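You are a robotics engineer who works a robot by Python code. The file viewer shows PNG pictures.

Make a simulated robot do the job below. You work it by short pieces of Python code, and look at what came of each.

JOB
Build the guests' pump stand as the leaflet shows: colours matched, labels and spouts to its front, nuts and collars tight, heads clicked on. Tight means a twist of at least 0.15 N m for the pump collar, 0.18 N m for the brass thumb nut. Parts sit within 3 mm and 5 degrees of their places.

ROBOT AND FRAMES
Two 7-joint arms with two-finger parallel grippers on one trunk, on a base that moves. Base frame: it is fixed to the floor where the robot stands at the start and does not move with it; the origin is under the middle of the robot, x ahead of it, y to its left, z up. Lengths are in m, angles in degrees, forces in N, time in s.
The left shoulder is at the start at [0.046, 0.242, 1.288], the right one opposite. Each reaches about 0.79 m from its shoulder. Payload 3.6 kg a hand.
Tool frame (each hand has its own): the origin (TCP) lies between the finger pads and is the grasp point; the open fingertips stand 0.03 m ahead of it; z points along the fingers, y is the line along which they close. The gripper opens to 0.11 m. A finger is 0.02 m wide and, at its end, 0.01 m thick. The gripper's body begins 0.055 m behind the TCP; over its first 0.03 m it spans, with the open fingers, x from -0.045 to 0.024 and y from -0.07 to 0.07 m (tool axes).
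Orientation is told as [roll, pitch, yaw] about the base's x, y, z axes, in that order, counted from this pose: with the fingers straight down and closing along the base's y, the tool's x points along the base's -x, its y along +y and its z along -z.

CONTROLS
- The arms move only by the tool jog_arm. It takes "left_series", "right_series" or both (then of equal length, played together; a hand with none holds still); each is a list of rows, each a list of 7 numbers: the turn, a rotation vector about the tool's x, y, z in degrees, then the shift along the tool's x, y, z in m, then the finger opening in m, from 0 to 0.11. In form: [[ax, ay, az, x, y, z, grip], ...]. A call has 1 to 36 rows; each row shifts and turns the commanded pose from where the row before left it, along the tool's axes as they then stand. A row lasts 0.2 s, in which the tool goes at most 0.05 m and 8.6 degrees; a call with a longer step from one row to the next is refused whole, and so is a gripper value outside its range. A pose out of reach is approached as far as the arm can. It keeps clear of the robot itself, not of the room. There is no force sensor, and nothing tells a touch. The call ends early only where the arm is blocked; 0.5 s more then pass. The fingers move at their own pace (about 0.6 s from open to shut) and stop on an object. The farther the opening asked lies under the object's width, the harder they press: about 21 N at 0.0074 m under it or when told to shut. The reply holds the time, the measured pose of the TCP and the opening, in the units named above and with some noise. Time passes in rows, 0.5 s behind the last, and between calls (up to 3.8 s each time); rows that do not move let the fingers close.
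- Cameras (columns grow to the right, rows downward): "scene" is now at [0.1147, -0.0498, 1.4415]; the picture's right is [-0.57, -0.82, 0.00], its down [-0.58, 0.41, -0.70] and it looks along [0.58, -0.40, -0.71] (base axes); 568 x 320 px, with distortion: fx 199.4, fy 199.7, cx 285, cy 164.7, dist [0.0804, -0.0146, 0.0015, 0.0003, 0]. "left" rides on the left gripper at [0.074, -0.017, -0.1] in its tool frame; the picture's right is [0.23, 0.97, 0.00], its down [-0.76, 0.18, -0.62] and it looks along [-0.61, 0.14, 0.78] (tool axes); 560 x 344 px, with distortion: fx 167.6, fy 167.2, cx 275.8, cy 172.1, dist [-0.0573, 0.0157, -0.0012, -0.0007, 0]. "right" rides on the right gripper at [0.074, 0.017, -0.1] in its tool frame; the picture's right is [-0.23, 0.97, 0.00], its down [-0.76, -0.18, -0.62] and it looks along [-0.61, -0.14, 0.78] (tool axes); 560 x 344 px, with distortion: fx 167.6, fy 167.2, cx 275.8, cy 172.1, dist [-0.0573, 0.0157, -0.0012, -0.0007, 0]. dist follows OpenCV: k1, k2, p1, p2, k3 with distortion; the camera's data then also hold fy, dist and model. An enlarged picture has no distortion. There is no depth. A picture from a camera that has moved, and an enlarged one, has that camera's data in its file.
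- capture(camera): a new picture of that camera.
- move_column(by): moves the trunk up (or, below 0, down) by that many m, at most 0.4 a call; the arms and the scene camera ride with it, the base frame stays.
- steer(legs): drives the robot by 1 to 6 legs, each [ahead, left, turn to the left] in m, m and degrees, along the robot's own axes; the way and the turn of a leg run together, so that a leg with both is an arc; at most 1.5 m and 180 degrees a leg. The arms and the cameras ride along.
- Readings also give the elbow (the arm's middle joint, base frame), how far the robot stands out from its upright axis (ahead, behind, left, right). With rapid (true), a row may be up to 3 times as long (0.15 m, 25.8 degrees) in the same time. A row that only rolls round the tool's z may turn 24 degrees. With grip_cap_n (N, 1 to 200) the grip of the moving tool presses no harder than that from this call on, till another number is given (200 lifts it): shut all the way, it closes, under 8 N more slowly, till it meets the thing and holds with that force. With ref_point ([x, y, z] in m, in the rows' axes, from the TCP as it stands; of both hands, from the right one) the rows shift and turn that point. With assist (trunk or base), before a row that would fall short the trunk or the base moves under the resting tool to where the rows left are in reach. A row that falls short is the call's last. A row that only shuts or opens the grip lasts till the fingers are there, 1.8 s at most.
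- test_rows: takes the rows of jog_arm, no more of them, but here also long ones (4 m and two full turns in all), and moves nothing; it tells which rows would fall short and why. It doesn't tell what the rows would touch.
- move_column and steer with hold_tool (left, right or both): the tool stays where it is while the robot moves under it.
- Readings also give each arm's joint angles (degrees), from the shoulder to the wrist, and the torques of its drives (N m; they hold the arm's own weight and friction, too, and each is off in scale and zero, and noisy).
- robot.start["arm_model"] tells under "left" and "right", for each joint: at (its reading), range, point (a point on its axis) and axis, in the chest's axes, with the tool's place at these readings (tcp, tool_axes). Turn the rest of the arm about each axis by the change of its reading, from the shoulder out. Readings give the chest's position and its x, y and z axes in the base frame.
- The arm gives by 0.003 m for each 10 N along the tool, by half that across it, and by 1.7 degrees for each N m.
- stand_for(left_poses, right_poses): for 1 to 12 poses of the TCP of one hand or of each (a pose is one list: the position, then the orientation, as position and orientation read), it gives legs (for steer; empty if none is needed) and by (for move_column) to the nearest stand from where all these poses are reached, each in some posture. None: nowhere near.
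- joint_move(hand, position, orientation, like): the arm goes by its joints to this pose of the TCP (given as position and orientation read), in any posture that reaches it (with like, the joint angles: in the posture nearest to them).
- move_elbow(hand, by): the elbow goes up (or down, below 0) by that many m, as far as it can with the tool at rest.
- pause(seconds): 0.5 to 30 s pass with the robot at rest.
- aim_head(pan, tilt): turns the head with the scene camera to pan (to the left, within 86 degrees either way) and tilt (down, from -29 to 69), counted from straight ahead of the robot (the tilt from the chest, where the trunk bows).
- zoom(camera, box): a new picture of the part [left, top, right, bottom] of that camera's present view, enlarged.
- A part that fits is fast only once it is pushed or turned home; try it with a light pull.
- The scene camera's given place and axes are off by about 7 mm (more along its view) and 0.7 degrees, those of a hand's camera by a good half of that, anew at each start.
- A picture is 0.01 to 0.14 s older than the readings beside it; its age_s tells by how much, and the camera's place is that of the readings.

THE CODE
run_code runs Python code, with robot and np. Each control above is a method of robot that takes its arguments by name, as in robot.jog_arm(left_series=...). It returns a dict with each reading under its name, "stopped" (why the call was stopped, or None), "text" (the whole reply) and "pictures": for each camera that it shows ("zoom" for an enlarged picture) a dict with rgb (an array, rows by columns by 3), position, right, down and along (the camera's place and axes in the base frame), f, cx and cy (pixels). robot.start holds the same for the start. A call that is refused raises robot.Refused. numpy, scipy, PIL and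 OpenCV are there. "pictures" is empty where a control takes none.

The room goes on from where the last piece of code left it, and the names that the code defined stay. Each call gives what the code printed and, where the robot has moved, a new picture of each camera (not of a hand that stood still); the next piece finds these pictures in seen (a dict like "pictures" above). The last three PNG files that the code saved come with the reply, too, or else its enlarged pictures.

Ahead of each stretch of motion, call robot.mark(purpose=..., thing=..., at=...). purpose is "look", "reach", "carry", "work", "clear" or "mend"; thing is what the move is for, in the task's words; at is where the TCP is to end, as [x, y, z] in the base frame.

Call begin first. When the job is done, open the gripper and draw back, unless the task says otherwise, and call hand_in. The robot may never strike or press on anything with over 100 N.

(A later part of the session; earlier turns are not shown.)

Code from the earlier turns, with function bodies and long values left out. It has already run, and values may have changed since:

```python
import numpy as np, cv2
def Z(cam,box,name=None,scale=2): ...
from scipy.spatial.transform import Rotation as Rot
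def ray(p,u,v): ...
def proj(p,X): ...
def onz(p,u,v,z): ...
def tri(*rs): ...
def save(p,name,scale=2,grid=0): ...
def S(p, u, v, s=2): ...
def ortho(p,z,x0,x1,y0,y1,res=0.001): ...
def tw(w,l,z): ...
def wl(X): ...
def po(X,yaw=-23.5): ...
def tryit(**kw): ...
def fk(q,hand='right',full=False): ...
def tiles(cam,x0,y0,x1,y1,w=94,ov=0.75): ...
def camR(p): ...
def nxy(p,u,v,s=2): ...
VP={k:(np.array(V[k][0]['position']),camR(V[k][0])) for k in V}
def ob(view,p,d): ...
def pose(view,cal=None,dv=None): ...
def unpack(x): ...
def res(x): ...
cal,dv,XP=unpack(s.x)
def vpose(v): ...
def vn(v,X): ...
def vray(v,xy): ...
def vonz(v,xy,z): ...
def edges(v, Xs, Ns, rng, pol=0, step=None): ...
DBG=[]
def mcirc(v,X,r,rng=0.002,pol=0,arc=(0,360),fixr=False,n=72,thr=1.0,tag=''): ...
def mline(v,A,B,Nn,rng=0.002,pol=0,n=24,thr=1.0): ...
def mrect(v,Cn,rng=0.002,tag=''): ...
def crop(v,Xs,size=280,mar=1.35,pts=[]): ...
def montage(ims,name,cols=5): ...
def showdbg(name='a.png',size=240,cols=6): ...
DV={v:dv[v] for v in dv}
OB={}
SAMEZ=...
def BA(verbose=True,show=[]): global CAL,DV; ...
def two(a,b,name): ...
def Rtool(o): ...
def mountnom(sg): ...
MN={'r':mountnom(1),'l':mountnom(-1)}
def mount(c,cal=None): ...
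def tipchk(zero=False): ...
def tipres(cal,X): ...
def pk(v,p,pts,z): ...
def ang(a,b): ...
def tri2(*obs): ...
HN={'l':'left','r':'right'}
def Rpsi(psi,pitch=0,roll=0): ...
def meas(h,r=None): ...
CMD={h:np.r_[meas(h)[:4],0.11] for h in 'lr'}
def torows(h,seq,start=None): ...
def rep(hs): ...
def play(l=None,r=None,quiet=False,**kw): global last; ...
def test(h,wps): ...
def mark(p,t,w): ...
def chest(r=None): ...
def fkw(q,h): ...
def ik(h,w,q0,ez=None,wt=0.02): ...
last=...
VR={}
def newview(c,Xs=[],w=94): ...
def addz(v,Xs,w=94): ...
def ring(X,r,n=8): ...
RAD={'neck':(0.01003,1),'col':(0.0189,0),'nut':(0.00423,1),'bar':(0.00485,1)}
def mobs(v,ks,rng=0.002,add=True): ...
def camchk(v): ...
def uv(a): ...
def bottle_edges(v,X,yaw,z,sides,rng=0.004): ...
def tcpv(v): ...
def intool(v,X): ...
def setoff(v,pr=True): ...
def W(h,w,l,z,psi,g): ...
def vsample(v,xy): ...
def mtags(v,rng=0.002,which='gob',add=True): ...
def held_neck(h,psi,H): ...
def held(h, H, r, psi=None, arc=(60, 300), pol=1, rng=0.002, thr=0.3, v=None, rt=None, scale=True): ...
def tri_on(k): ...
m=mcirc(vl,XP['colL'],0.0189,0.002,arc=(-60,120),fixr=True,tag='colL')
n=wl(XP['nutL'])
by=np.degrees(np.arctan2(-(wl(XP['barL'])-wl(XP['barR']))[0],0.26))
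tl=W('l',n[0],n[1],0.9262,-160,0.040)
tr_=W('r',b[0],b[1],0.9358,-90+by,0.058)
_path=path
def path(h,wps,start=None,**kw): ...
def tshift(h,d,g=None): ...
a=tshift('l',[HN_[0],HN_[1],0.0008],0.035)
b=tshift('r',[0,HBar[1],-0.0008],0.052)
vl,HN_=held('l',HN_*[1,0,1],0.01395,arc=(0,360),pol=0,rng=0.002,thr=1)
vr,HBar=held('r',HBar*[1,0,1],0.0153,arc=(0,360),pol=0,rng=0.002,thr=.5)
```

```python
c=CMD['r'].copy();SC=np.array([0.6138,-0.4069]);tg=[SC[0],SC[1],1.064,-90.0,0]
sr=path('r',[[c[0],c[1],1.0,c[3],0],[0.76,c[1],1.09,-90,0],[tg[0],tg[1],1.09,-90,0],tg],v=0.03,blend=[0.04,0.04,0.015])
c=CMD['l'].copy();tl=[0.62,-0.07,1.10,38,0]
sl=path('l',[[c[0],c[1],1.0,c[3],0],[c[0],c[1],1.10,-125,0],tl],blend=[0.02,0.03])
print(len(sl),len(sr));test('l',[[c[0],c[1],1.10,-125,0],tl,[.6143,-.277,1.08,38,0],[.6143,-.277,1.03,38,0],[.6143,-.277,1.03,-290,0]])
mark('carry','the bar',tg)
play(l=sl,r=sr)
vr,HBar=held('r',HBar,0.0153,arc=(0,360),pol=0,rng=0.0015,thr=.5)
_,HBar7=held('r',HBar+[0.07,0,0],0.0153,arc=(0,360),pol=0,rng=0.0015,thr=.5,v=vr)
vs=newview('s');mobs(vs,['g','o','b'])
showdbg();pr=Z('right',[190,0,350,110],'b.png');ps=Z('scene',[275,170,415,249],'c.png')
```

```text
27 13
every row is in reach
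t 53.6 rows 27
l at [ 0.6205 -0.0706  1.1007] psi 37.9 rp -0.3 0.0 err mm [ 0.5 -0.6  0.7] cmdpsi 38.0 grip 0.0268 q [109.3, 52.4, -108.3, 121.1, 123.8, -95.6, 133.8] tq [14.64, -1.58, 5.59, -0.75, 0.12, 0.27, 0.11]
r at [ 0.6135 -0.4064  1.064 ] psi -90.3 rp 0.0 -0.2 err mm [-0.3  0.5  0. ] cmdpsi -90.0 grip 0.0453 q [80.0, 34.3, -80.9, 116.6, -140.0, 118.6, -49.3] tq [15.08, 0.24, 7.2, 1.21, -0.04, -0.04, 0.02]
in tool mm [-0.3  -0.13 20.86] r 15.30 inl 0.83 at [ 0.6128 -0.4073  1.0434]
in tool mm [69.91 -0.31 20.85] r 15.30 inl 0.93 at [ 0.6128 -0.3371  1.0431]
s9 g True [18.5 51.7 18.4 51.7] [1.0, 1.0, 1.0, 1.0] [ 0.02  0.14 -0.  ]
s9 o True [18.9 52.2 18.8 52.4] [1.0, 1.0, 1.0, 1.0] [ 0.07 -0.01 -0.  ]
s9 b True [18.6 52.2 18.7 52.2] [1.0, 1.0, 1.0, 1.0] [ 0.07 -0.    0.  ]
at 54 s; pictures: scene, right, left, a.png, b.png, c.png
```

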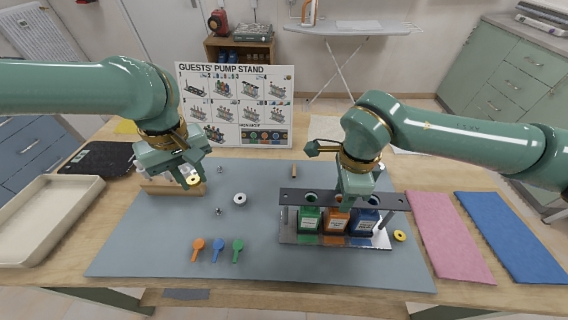

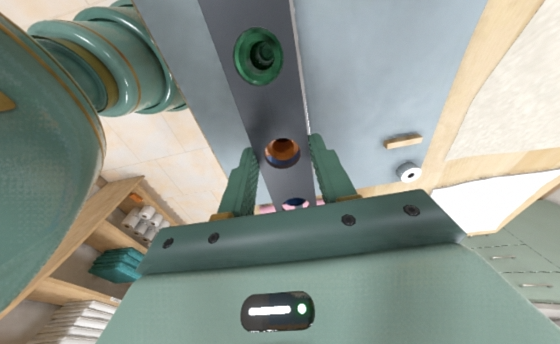

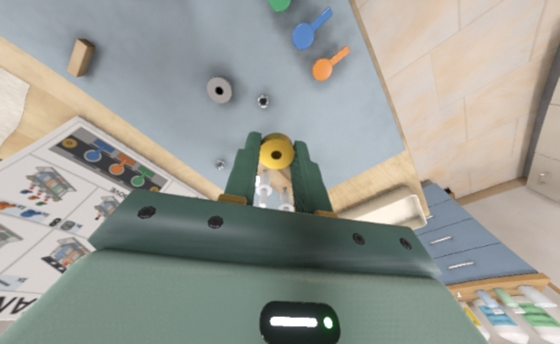

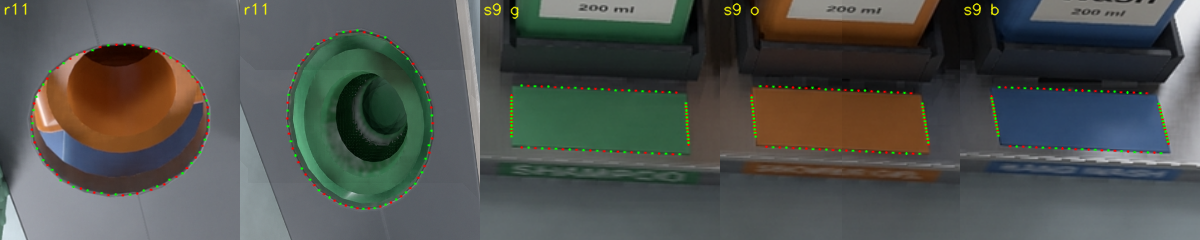

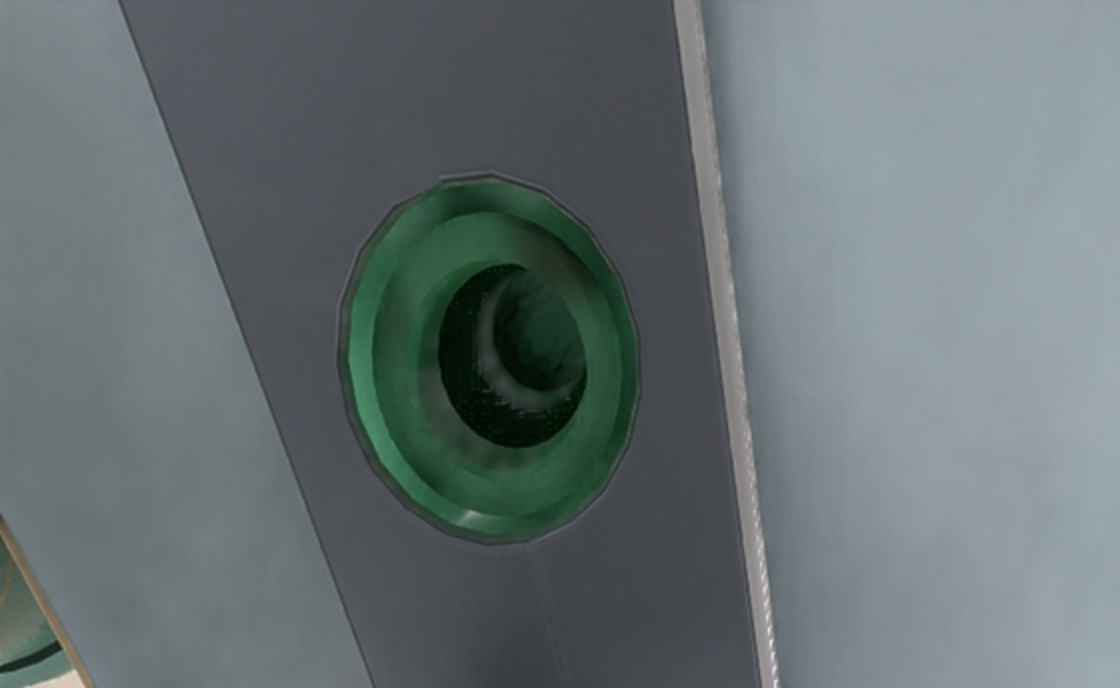

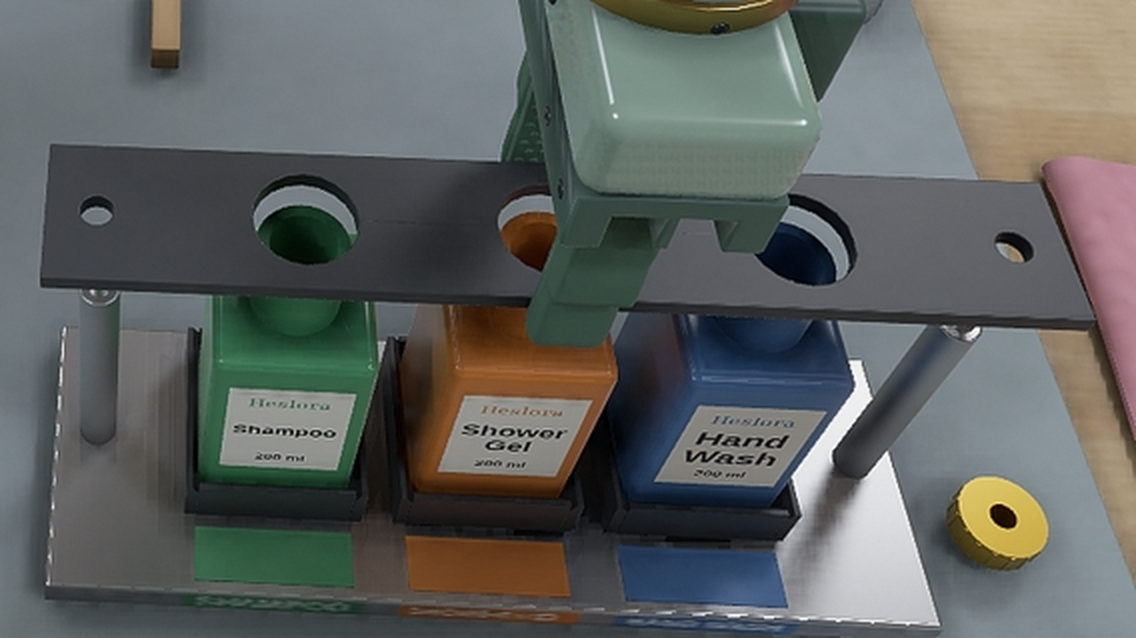

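```python
mobs(vr,['colR'],0.003)
addz(vr,ring(XP['neck1'],.016));m=mcirc(vr,XP['neck1'],0.014,0.0015,thr=.3,tag='n1');print('neck1',m['r'],m['inl'],wl(m['X']),wl(XP['neck1']))
if m['inl']>.6:OB[vr,'neck1']=(m['xy'],0.0008)
XP['neck2']=XP['neck2']+tw(.0002,-.0004,.0008)
addz(vr,ring(XP['neck2'],.016));m=mcirc(vr,XP['neck2'],0.014,0.0015,arc=(-90-60,-90+60),fixr=True,thr=.3,tag='n2');print('neck2',m['r'],m['inl'],wl(m['X']))
for v in ['s1','s2','l5','l10','r2']:
    for k in ['postL','postR']:
        if (v,k) in [('l5','postR'),('l10','postL'),('r2','postL')]:continue
        DBG.append((v,np.array(ring(XP[k],.003,36)[1:]),np.array(ring(XP[k]-[0,0,.023],.007,36)[1:]),k))
showdbg()
BA(0);setoff(vr);p,Rt=tcpv(vr);c0=wl(p+Rt@HBar);c7=wl(p+Rt@HBar7);print(c0,c7)
for s in (1,-1):
    X=tw(*(c0+(c7-c0)*s*13/7));addz(vs,ring(X,.006));m=mcirc(vs,X,0.005,0.0015,1);print(s,wl(X),wl(m['X']),m['r'],m['inl'])
showdbg('b.png')
for k in ['postL','postR','neck1','neck2','neck3']:print(k,wl(XP[k]),[wl(vonz(v,OB[v,k][0],XP[k][2])[0]).round(4).tolist() for v in ['s1','s8'] if (v,k) in OB])
```

```text
r11 colR r 19.00 inl 1.00 [-0.64 -0.92  0.  ]
neck1 0.013803684025504269 0.9722222222222222 [ 0.6126 -0.3376  1.0318] [ 0.6128 -0.3368  1.0318]
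neck2 0.014 1.0 [ 0.6136 -0.4065  1.0326]
r11 true-cmd mm [-0.61  0.65  0.29] deg [-0.17 -0.07 -0.14]
[ 0.6131 -0.4066  1.0434] [ 0.6131 -0.3364  1.0432]
1 [ 0.6131 -0.2762  1.043 ] [ 0.6144 -0.2764  1.043 ] 0.004858733227017817 0.5694444444444444
-1 [ 0.6131 -0.537   1.0438] [ 0.6132 -0.536   1.0438] 0.005368578977273824 0.8055555555555556
postL [ 0.6142 -0.2773  1.0255] [[0.6138, -0.2773, 1.0255]]
postR [ 0.613  -0.5367  1.0256] [[0.6135, -0.5372, 1.0256]]
neck1 [ 0.6128 -0.3369  1.0316] [[0.6128, -0.3368, 1.0316]]
neck2 [ 0.6138 -0.407   1.0316] [[0.6138, -0.407, 1.0316]]
neck3 [ 0.6143 -0.4767  1.031 ] [[0.6139, -0.4767, 1.031]]
at 54 s; pictures: a.png, b.png
```

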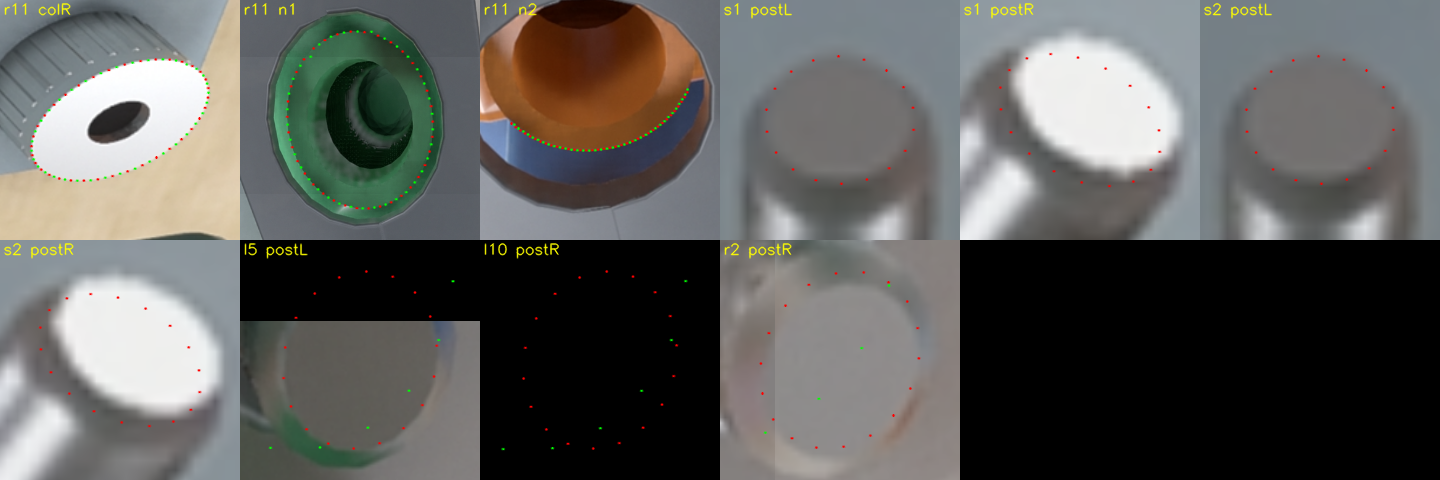

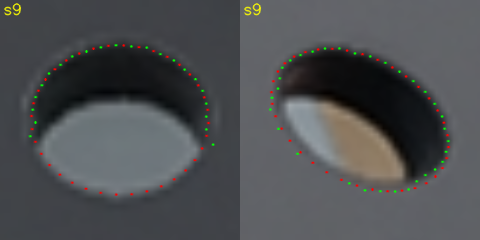

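```python
for v in ['s1','s2']:
    m=mcirc(v,XP['postR']+tw(.0005,-.0006,0),0.003,0.0007,-1);print(wl(m['X']),m['r'],m['inl']);OB[v,'postR']=(m['xy'],0.0004)
DBG.clear();BA(0,show=['postR','postL'])
a=CMD['r']+[0.0005,-0.0007,-0.0125,0.1,0]
mark('carry','the bar',a)
play(r=path('r',[a],v=0.006,vend=0.004))
vr,HBar=held('r',HBar,0.0153,arc=(0,360),pol=0,rng=0.001,thr=.5)
_,HBar7=held('r',HBar7,0.0153,arc=(0,360),pol=0,rng=0.001,thr=.5,v=vr)
mobs(vr,['colR'],0.003,add=False)
addz(vr,ring(XP['neck1'],.016));m=mcirc(vr,XP['neck1'],0.01005,0.002,1,thr=.3,tag='n1');print('neck1',m['r'],m['inl'],wl(m['X']),wl(XP['neck1']))
showdbg();ps=Z('scene',[272,192,322,220],'b.png');ps2=Z('scene',[368,192,418,220],'c.png')
```

```text
[ 0.6137 -0.5377  1.0256] 0.0030248081037301472 1.0
[ 0.6137 -0.5377  1.0256] 0.0030438270770745553 1.0
postR [ 0.6131 -0.5369  1.0264] [0.31 0.33 1.46]
postL [ 0.6141 -0.2772  1.0263] [0.29 0.27 1.47]
t 54.7 rows 3
r at [ 0.6144 -0.4078  1.0521] psi -90.2 rp -0.1 0.3 err mm [ 0.1 -0.2  0.6] cmdpsi -89.9 grip 0.0454 q [78.4, 34.7, -81.2, 116.1, -140.5, 116.8, -49.3] tq [13.74, 0.86, 6.0, 0.85, -0.5, -0.04, 0.02]
in tool mm [-2.33 -0.05 24.16] r 15.31 inl 0.54 at [ 0.6131 -0.4108  1.0285]
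in tool mm [69.87 -0.13 16.75] r 15.30 inl 0.93 at [ 0.6132 -0.3387  1.0363]
r12 colR r 18.99 inl 1.00 [-1.26 -1.04  0.  ]
neck1 0.010066618065896975 0.9305555555555556 [ 0.6116 -0.338   1.0316] [ 0.6128 -0.3369  1.0316]
at 55 s; pictures: scene, right, a.png, b.png, c.png
```

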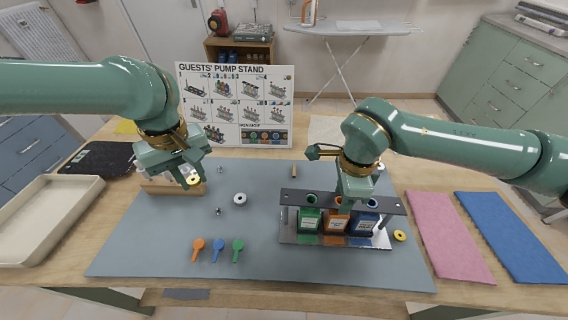

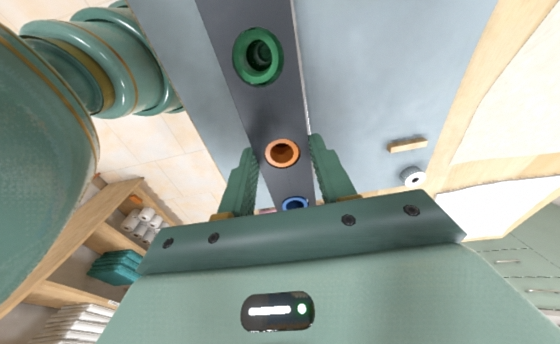

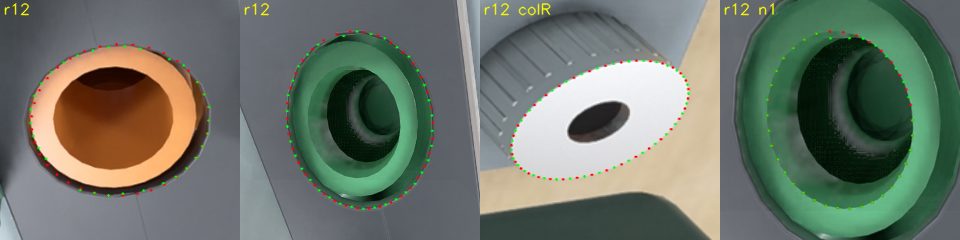

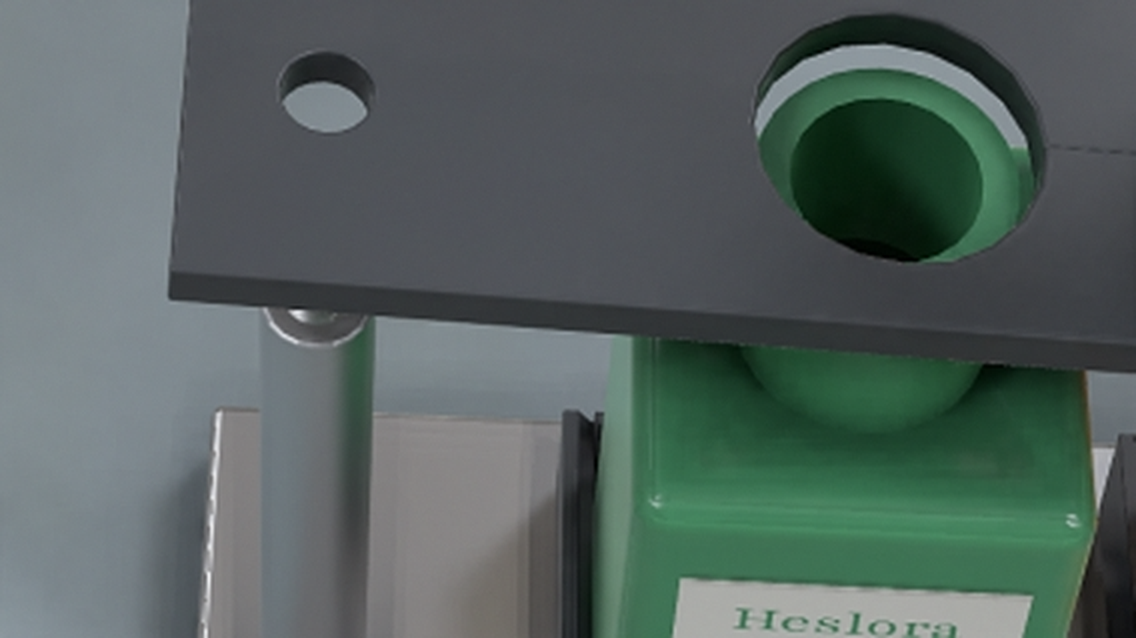

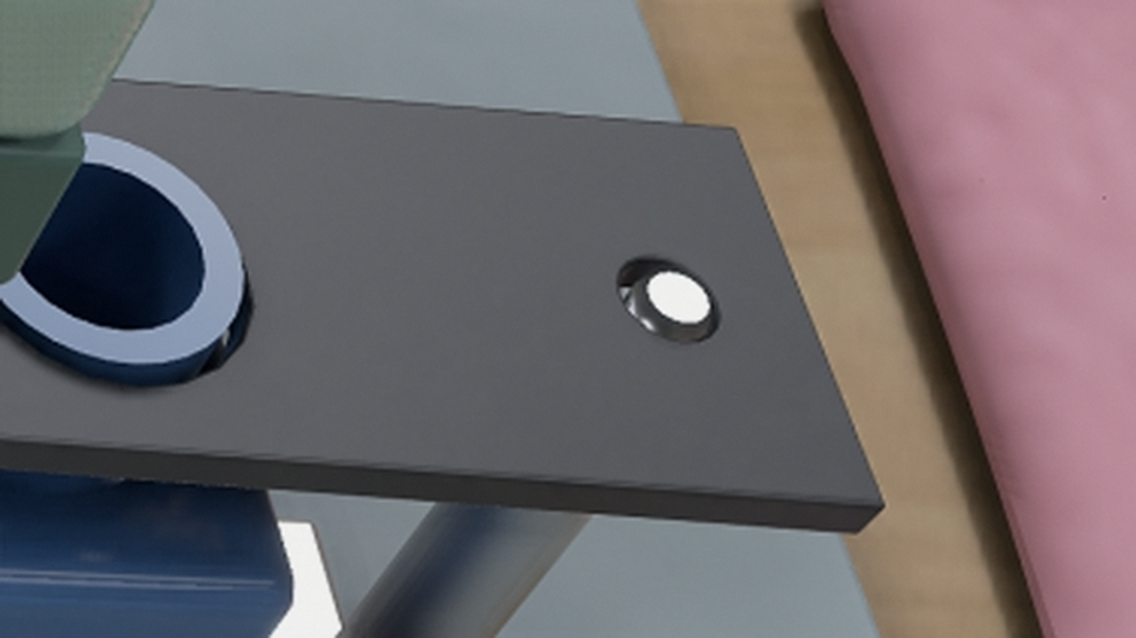

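```python
c=CMD['r'].copy()
a=c+[-0.0003,0.0002,0.002,0.1,0];b=c+[-0.0009,0.0005,0.002,0.3,0];d=c+[-0.0009,0.0005,-0.003,0.3,0]
mark('mend','the bar',d)
play(r=[a,b,b,(b+d)/2,d])
vr=newview('r');addz(vr,ring(XP['neck1'],.018)+ring(XP['neck2'],.018))
_,H7=held('r',HBar7,0.0153,arc=(0,360),pol=0,rng=0.001,thr=.5,v=vr)
m=mcirc(vr,XP['neck1'],0.014,0.002,thr=.3,tag='n1');print('neck1',m['r'],m['inl'],wl(m['X']),wl(XP['neck1']))
showdbg();ps=Z('scene',[272,192,322,220],'b.png');ps2=Z('scene',[368,192,418,220],'c.png')
```

```text
t 55.9 rows 5
r at [ 0.6142 -0.4078  1.0502] psi -89.9 rp -0.3 0.2 err mm [ 0.8 -0.7  1.7] cmdpsi -89.6 grip 0.0454 q [78.3, 34.6, -81.5, 115.9, -140.6, 116.6, -49.4] tq [14.17, -0.19, 6.12, 1.2, -0.4, -0.21, -0.12]
in tool mm [69.7   0.08 14.94] r 15.30 inl 0.92 at [ 0.6139 -0.3382  1.036 ]
neck1 0.014209719829040277 0.7361111111111112 [ 0.6122 -0.3371  1.0316] [ 0.6128 -0.3369  1.0316]
at 56 s; pictures: scene, a.png, b.png, c.png
```

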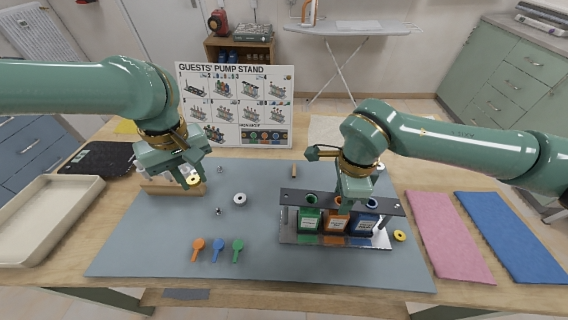

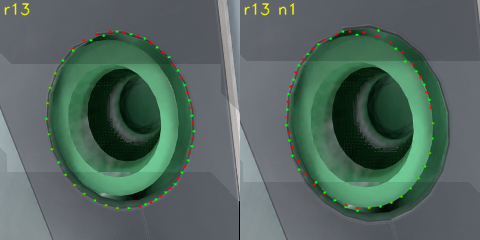

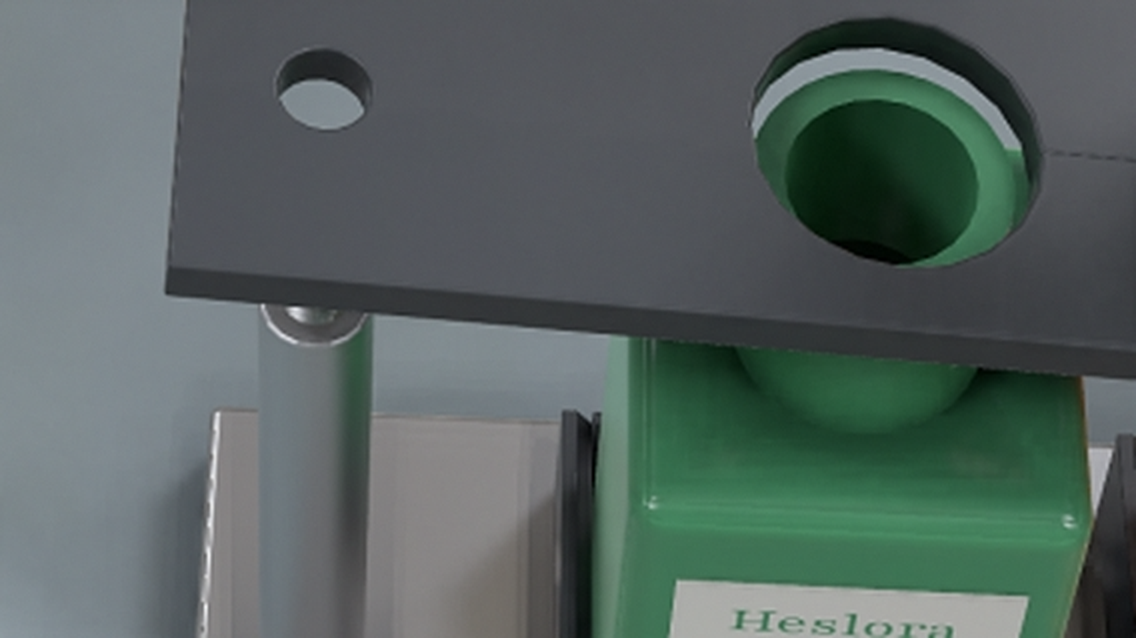

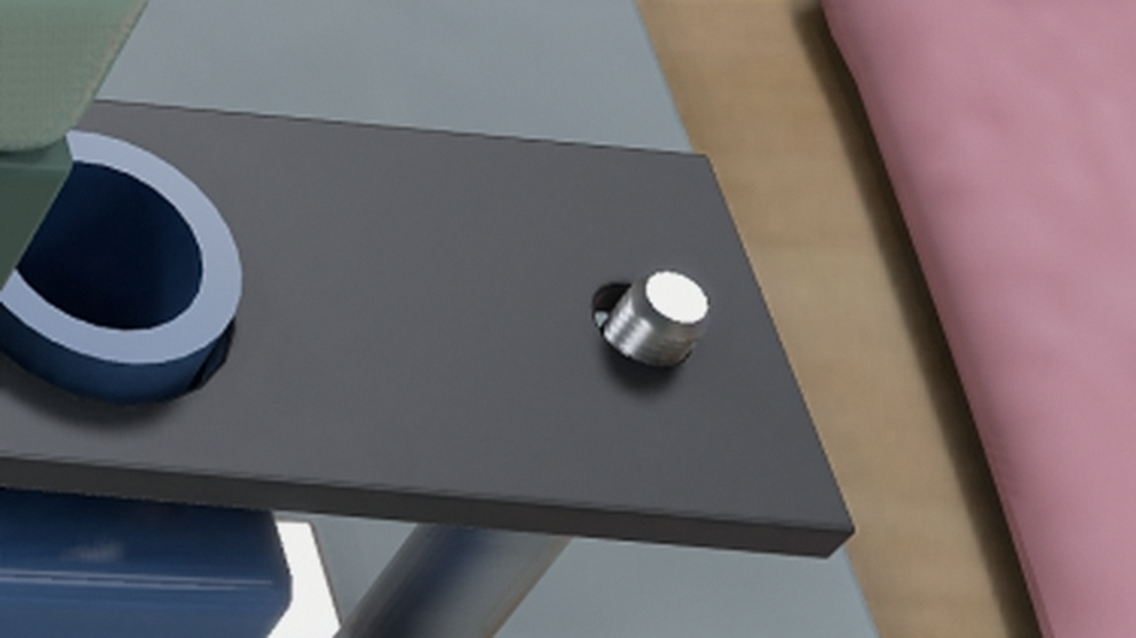

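```python
PIT={'l':0.,'r':0.}
def Rc(psi,pit):return Rpsi(psi)@Rot.from_euler('y',pit,degrees=True).as_matrix()
def play6(h,seq,**kw):
    # seq rows: w,l,z,psi,grip,pitch
    global last
    c=np.r_[CMD[h],PIT[h]];rows=[]
    for q in seq:
        R0,R1=Rc(c[3],c[5]),Rc(q[3],q[5]);rows.append([float(x) for x in np.r_[Rot.from_matrix(R0.T@R1).as_rotvec(degrees=True),R0.T@(tw(*q[:3])-tw(*c[:3])),q[4]]]);c=np.array(q)
    last=robot.jog_arm(**{HN[h]+'_series':rows},**kw);CMD[h]=c[:5].copy();PIT[h]=c[5]
    if last['stopped']:print('STOPPED',last['stopped'])
    print('t',last['time']);rep(h)
c=np.r_[CMD['r'],0.];piv=np.array([0.07,0,0.017])
d=wl((Rc(c[3],0)-Rc(c[3],-1.5))@piv);print(d)
a=c+np.r_[d+[0,0,0.003],0,0,-1.5];b=a+[-0.0011,0,0,0.5,0,0]
mark('mend','the bar',b)
play6('r',[(c+a)/2,a,b,b])
def barlook(H):
    v=newview('r');addz(v,ring(XP['neck1'],.018)+ring(XP['neck2'],.018))
    _,H7=held('r',H,0.0153,arc=(0,360),pol=0,rng=0.001,thr=.5,v=v)
    m=mcirc(v,XP['neck1'],0.01005,0.002,1,thr=.3,tag='n1');t,_=vpose(v);X=t+(m['X']-t)*0.01005/m['r'];p,Rt=tcpv(v)
    print('neck1',m['r'],m['inl'],wl(m['X']),wl(X),'hole-neck mm',wl(p+Rt@H7-X)*1000)
    showdbg();Z('scene',[272,192,322,220],'b.png');Z('scene',[368,192,418,220],'c.png');return v,H7
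vr,H7=barlook(H7)
```

```text
[-0.      0.0005  0.0018]
t 56.8
r at [ 0.6118 -0.407   1.053 ] psi -89.2 rp 0.0 -1.4 err mm [-0.5 -0.4 -0.3] cmdpsi -89.1 grip 0.0451 q [80.0, 33.7, -82.8, 116.1, -140.9, 118.2, -49.6] tq [15.77, -0.19, 7.17, 0.83, 0.1, 0.05, -0.01]
in tool mm [69.47 -0.05 15.36] r 15.30 inl 0.92 at [ 0.6114 -0.3375  1.0372]
neck1 0.01006117842276808 0.8194444444444444 [ 0.6125 -0.3363  1.0316] [ 0.6125 -0.3363  1.0318] hole-neck mm [-1.0903 -1.1217  5.4283]
at 57 s; pictures: scene, right, a.png, b.png, c.png
```

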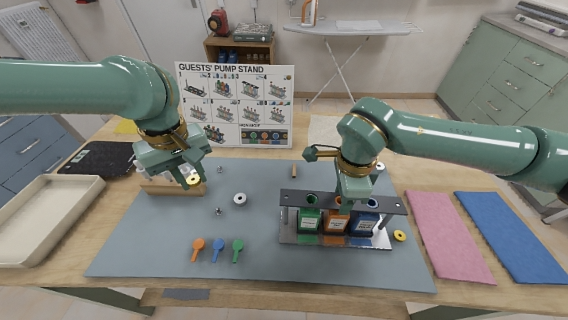

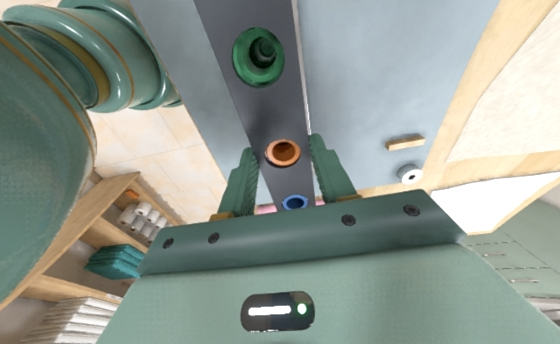

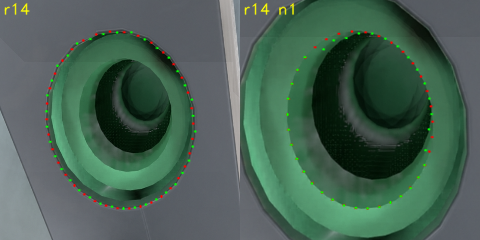

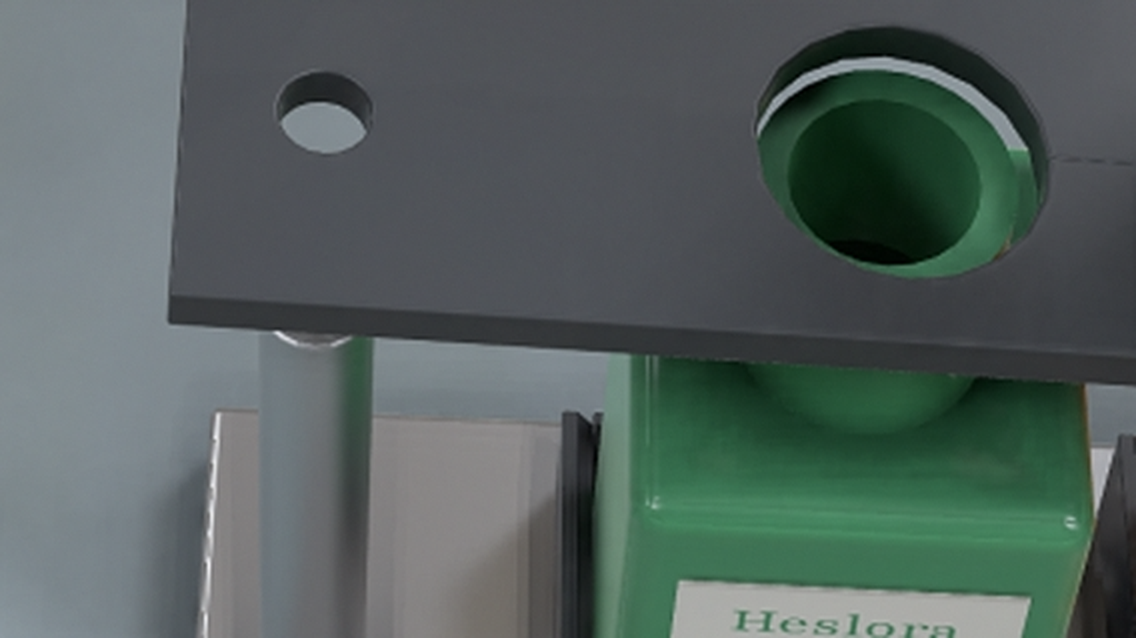

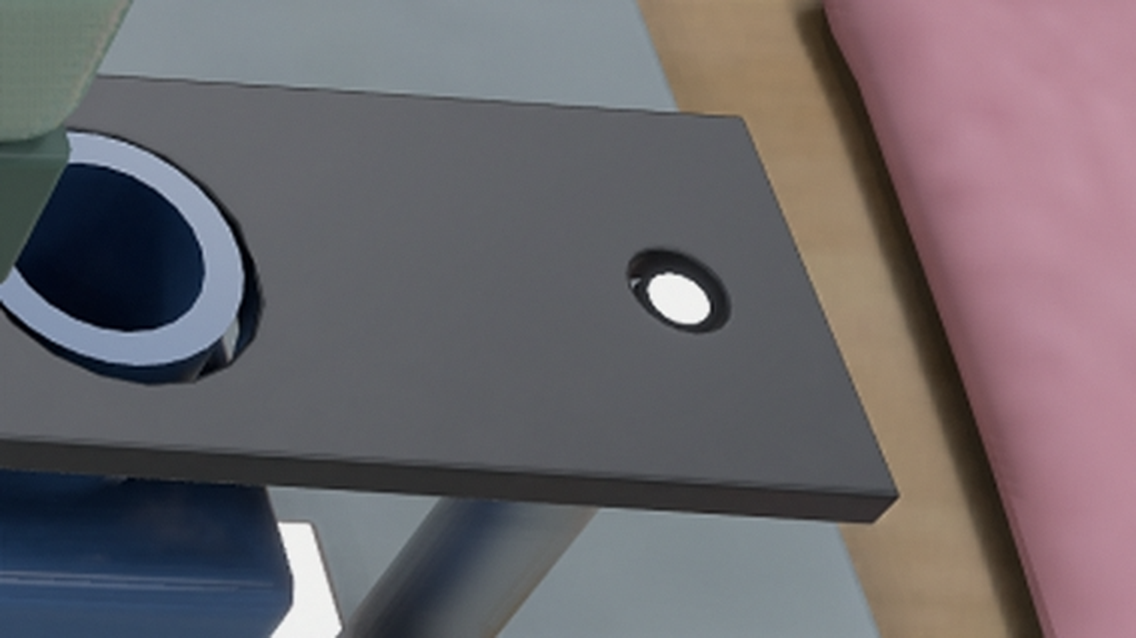

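```python
c=np.r_[CMD['r'],PIT['r']];a=c+[0.0003,0.0012,-0.0003,-0.1,0,0];b=a+[0,0,-0.0012,0,0,0]
mark('mend','the bar',b)
play6('r',[a,b])
vr,H7=barlook(H7)
```

```text
t 57.4
r at [ 0.6129 -0.407   1.0525] psi -89.4 rp -0.1 -1.6 err mm [ 0.4 -1.6  0.7] cmdpsi -89.2 grip 0.0451 q [79.9, 33.5, -83.0, 115.8, -141.0, 118.1, -49.5] tq [15.13, 0.01, 7.44, 1.59, -0.09, -0.17, -0.01]
in tool mm [69.62  0.21 14.4 ] r 15.30 inl 0.92 at [ 0.6117 -0.3366  1.0364]
neck1 0.010061727876644158 0.9305555555555556 [ 0.612  -0.3366  1.0316] [ 0.612  -0.3366  1.0318] hole-neck mm [-0.2305 -0.0377  4.6057]
at 57 s; pictures: scene, a.png, b.png, c.png
```

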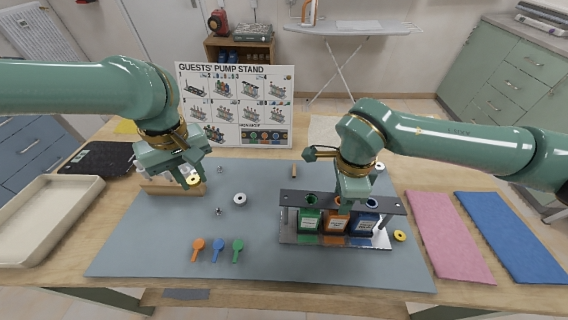

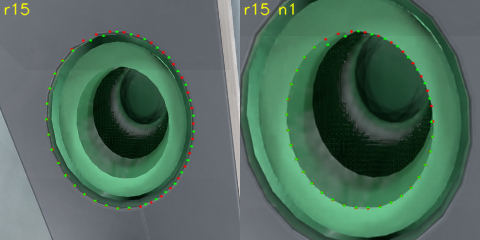

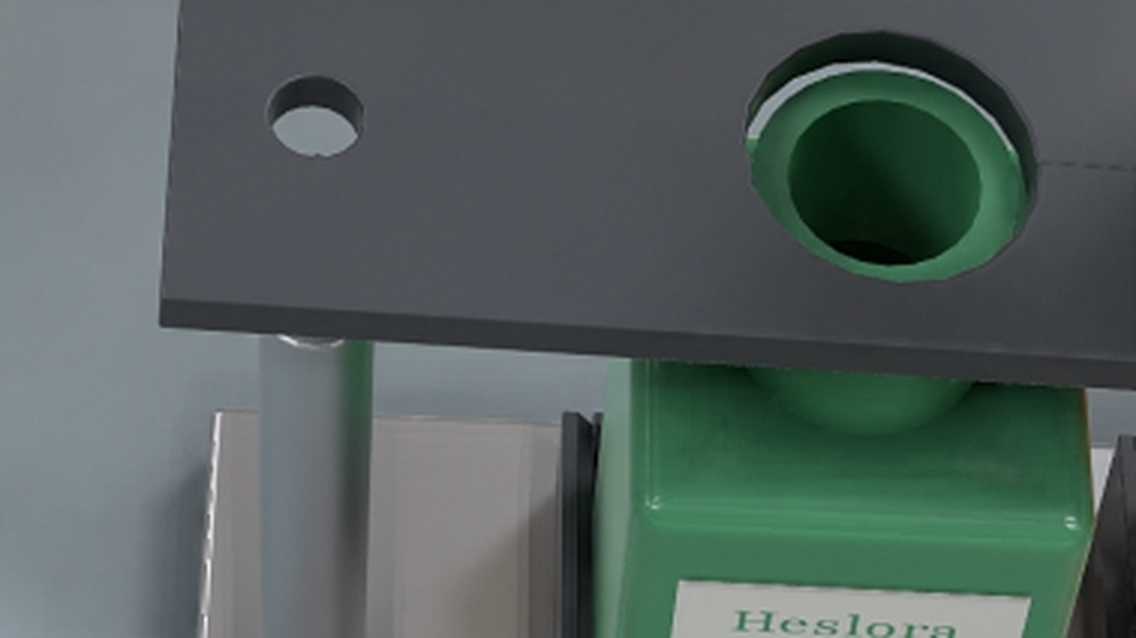

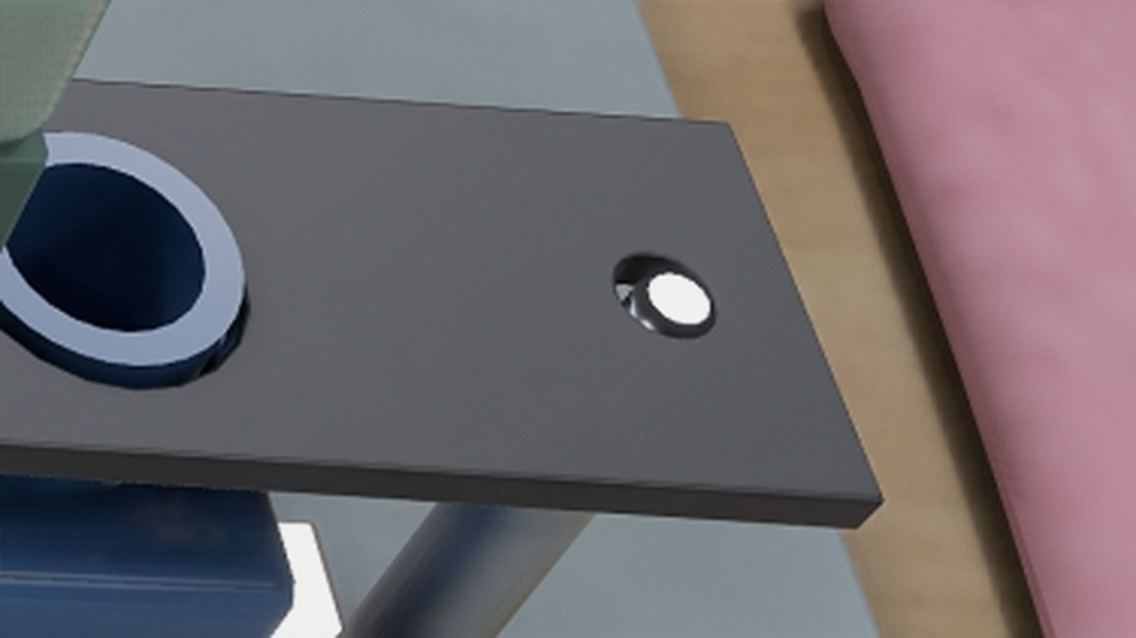

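```python
c=np.r_[CMD['r'],PIT['r']];a=c+[0,0,-0.002,0,0,0];b=c+[0,0,-0.0045,0,0,0];d=c+[0.0007,-0.0002,-0.007,-0.33,0,0];e=d+[0,0,-0.002,0,0,0]
mark('carry','the bar',e)
play6('r',[a,b,d,e])
vr,H7=barlook(H7)
vs=newview('s');p,Rt=tcpv(vr);print(wl(p+Rt@H7))
```

```text
t 58.7
r at [ 0.6127 -0.4057  1.0427] psi -89.6 rp -0.1 -1.5 err mm [-0.6 -0.1 -0.1] cmdpsi -89.5 grip 0.0451 q [78.4, 33.4, -82.4, 115.6, -142.4, 118.3, -49.8] tq [15.14, 0.41, 7.7, 1.28, -0.21, -0.27, -0.07]
in tool mm [69.46  0.28 15.13] r 15.31 inl 0.82 at [ 0.614  -0.3367  1.0268]
neck1 0.010085109530065176 1.0 [ 0.6136 -0.3365  1.0316] [ 0.6137 -0.3365  1.032 ] hole-neck mm [ 0.3707 -0.2412 -5.1769]
[ 0.614  -0.3367  1.0268]
at 59 s; pictures: scene, right, a.png, b.png, c.png
```

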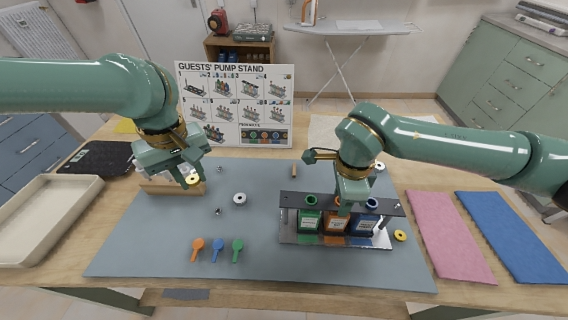

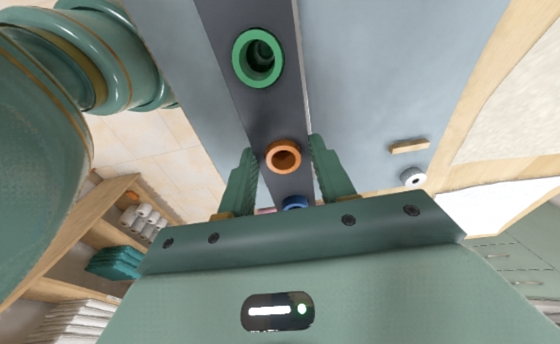

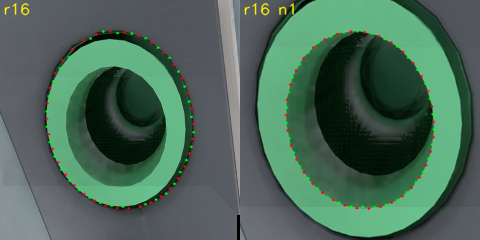

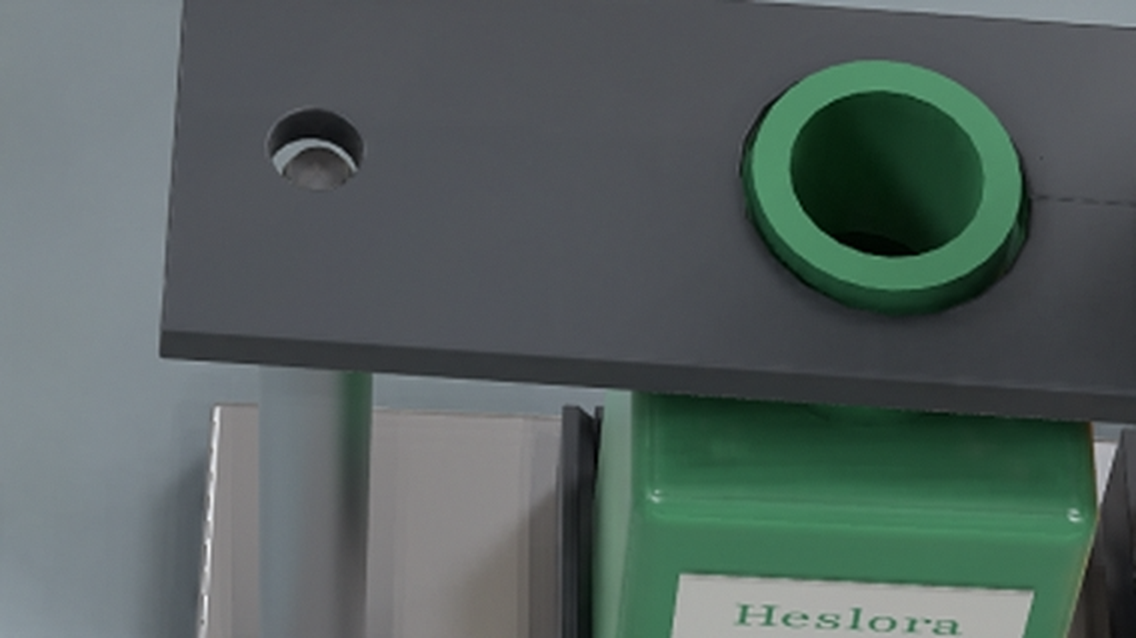

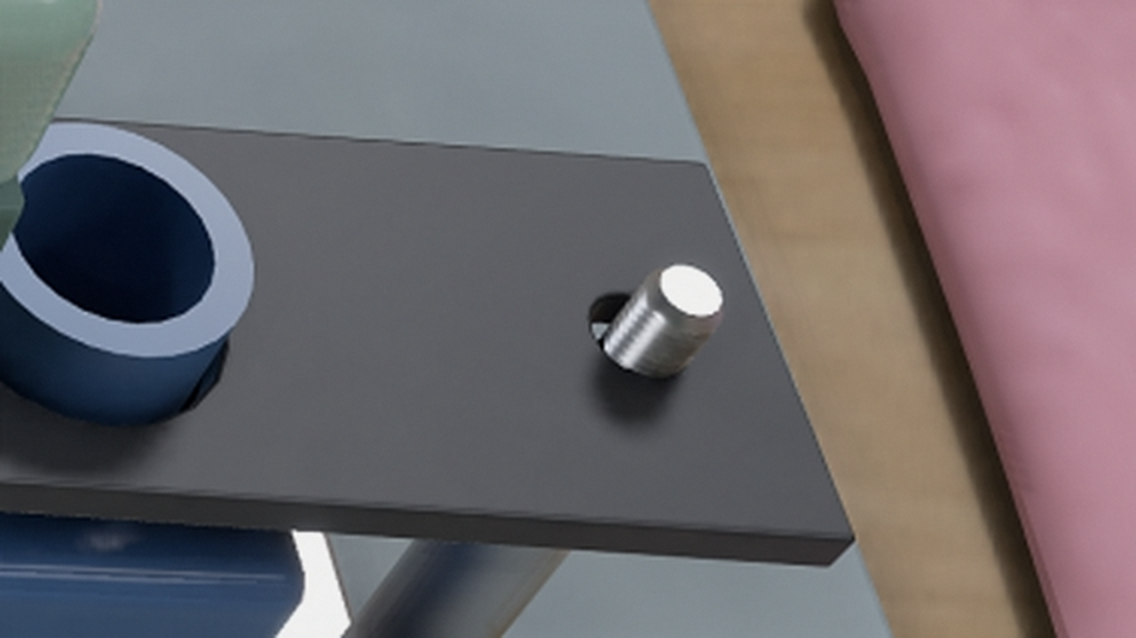

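```python
print(last['chest position'],last['left_position'],last['trunk travel left (down, up)'])
c=np.r_[CMD['r'],PIT['r']];seq=[c+[0,0,-z,0,0,0] for z in (0.002,0.005,0.009,0.012,0.0138)]
mark('carry','the bar',seq[-1])
play6('r',seq)
vr,H7=barlook(H7+[0,0,0.004])
print(last['chest position'],last['left_position'],last['trunk travel left (down, up)']);rep('l')
```

```text
[0.1176, -0.3663, 1.2906] [0.5407, -0.3122, 1.101] [-0.403, 0.36]
t 59.9
r at [ 0.6123 -0.4067  1.0329] psi -89.4 rp 0.2 -1.7 err mm [-1.  -1.   3.9] cmdpsi -89.5 grip 0.0451 q [77.4, 33.1, -83.4, 115.2, -143.5, 117.2, -49.3] tq [12.78, -0.63, 5.69, 1.52, 0.34, -0.3, -0.02]
in tool mm [69.8  -0.14 20.76] r 15.35 inl 0.56 at [ 0.6116 -0.3381  1.01  ]
neck1 0.010115485005079335 0.9861111111111112 [ 0.612  -0.3383  1.0316] [ 0.612  -0.3383  1.0323] hole-neck mm [ -0.4259   0.1946 -22.2483]
[0.1174, -0.3666, 1.2907] [0.5404, -0.3123, 1.1008] [-0.403, 0.36]
l at [ 0.6201 -0.0709  1.1008] psi 37.7 rp -0.4 0.0 err mm [ 0.1 -0.9  0.8] cmdpsi 38.0 grip 0.0268 q [109.8, 52.5, -108.2, 121.3, 124.3, -95.9, 133.7] tq [14.88, -2.72, 6.13, -0.46, 0.1, 0.18, 0.2]
at 60 s; pictures: scene, right, a.png, b.png, c.png
```

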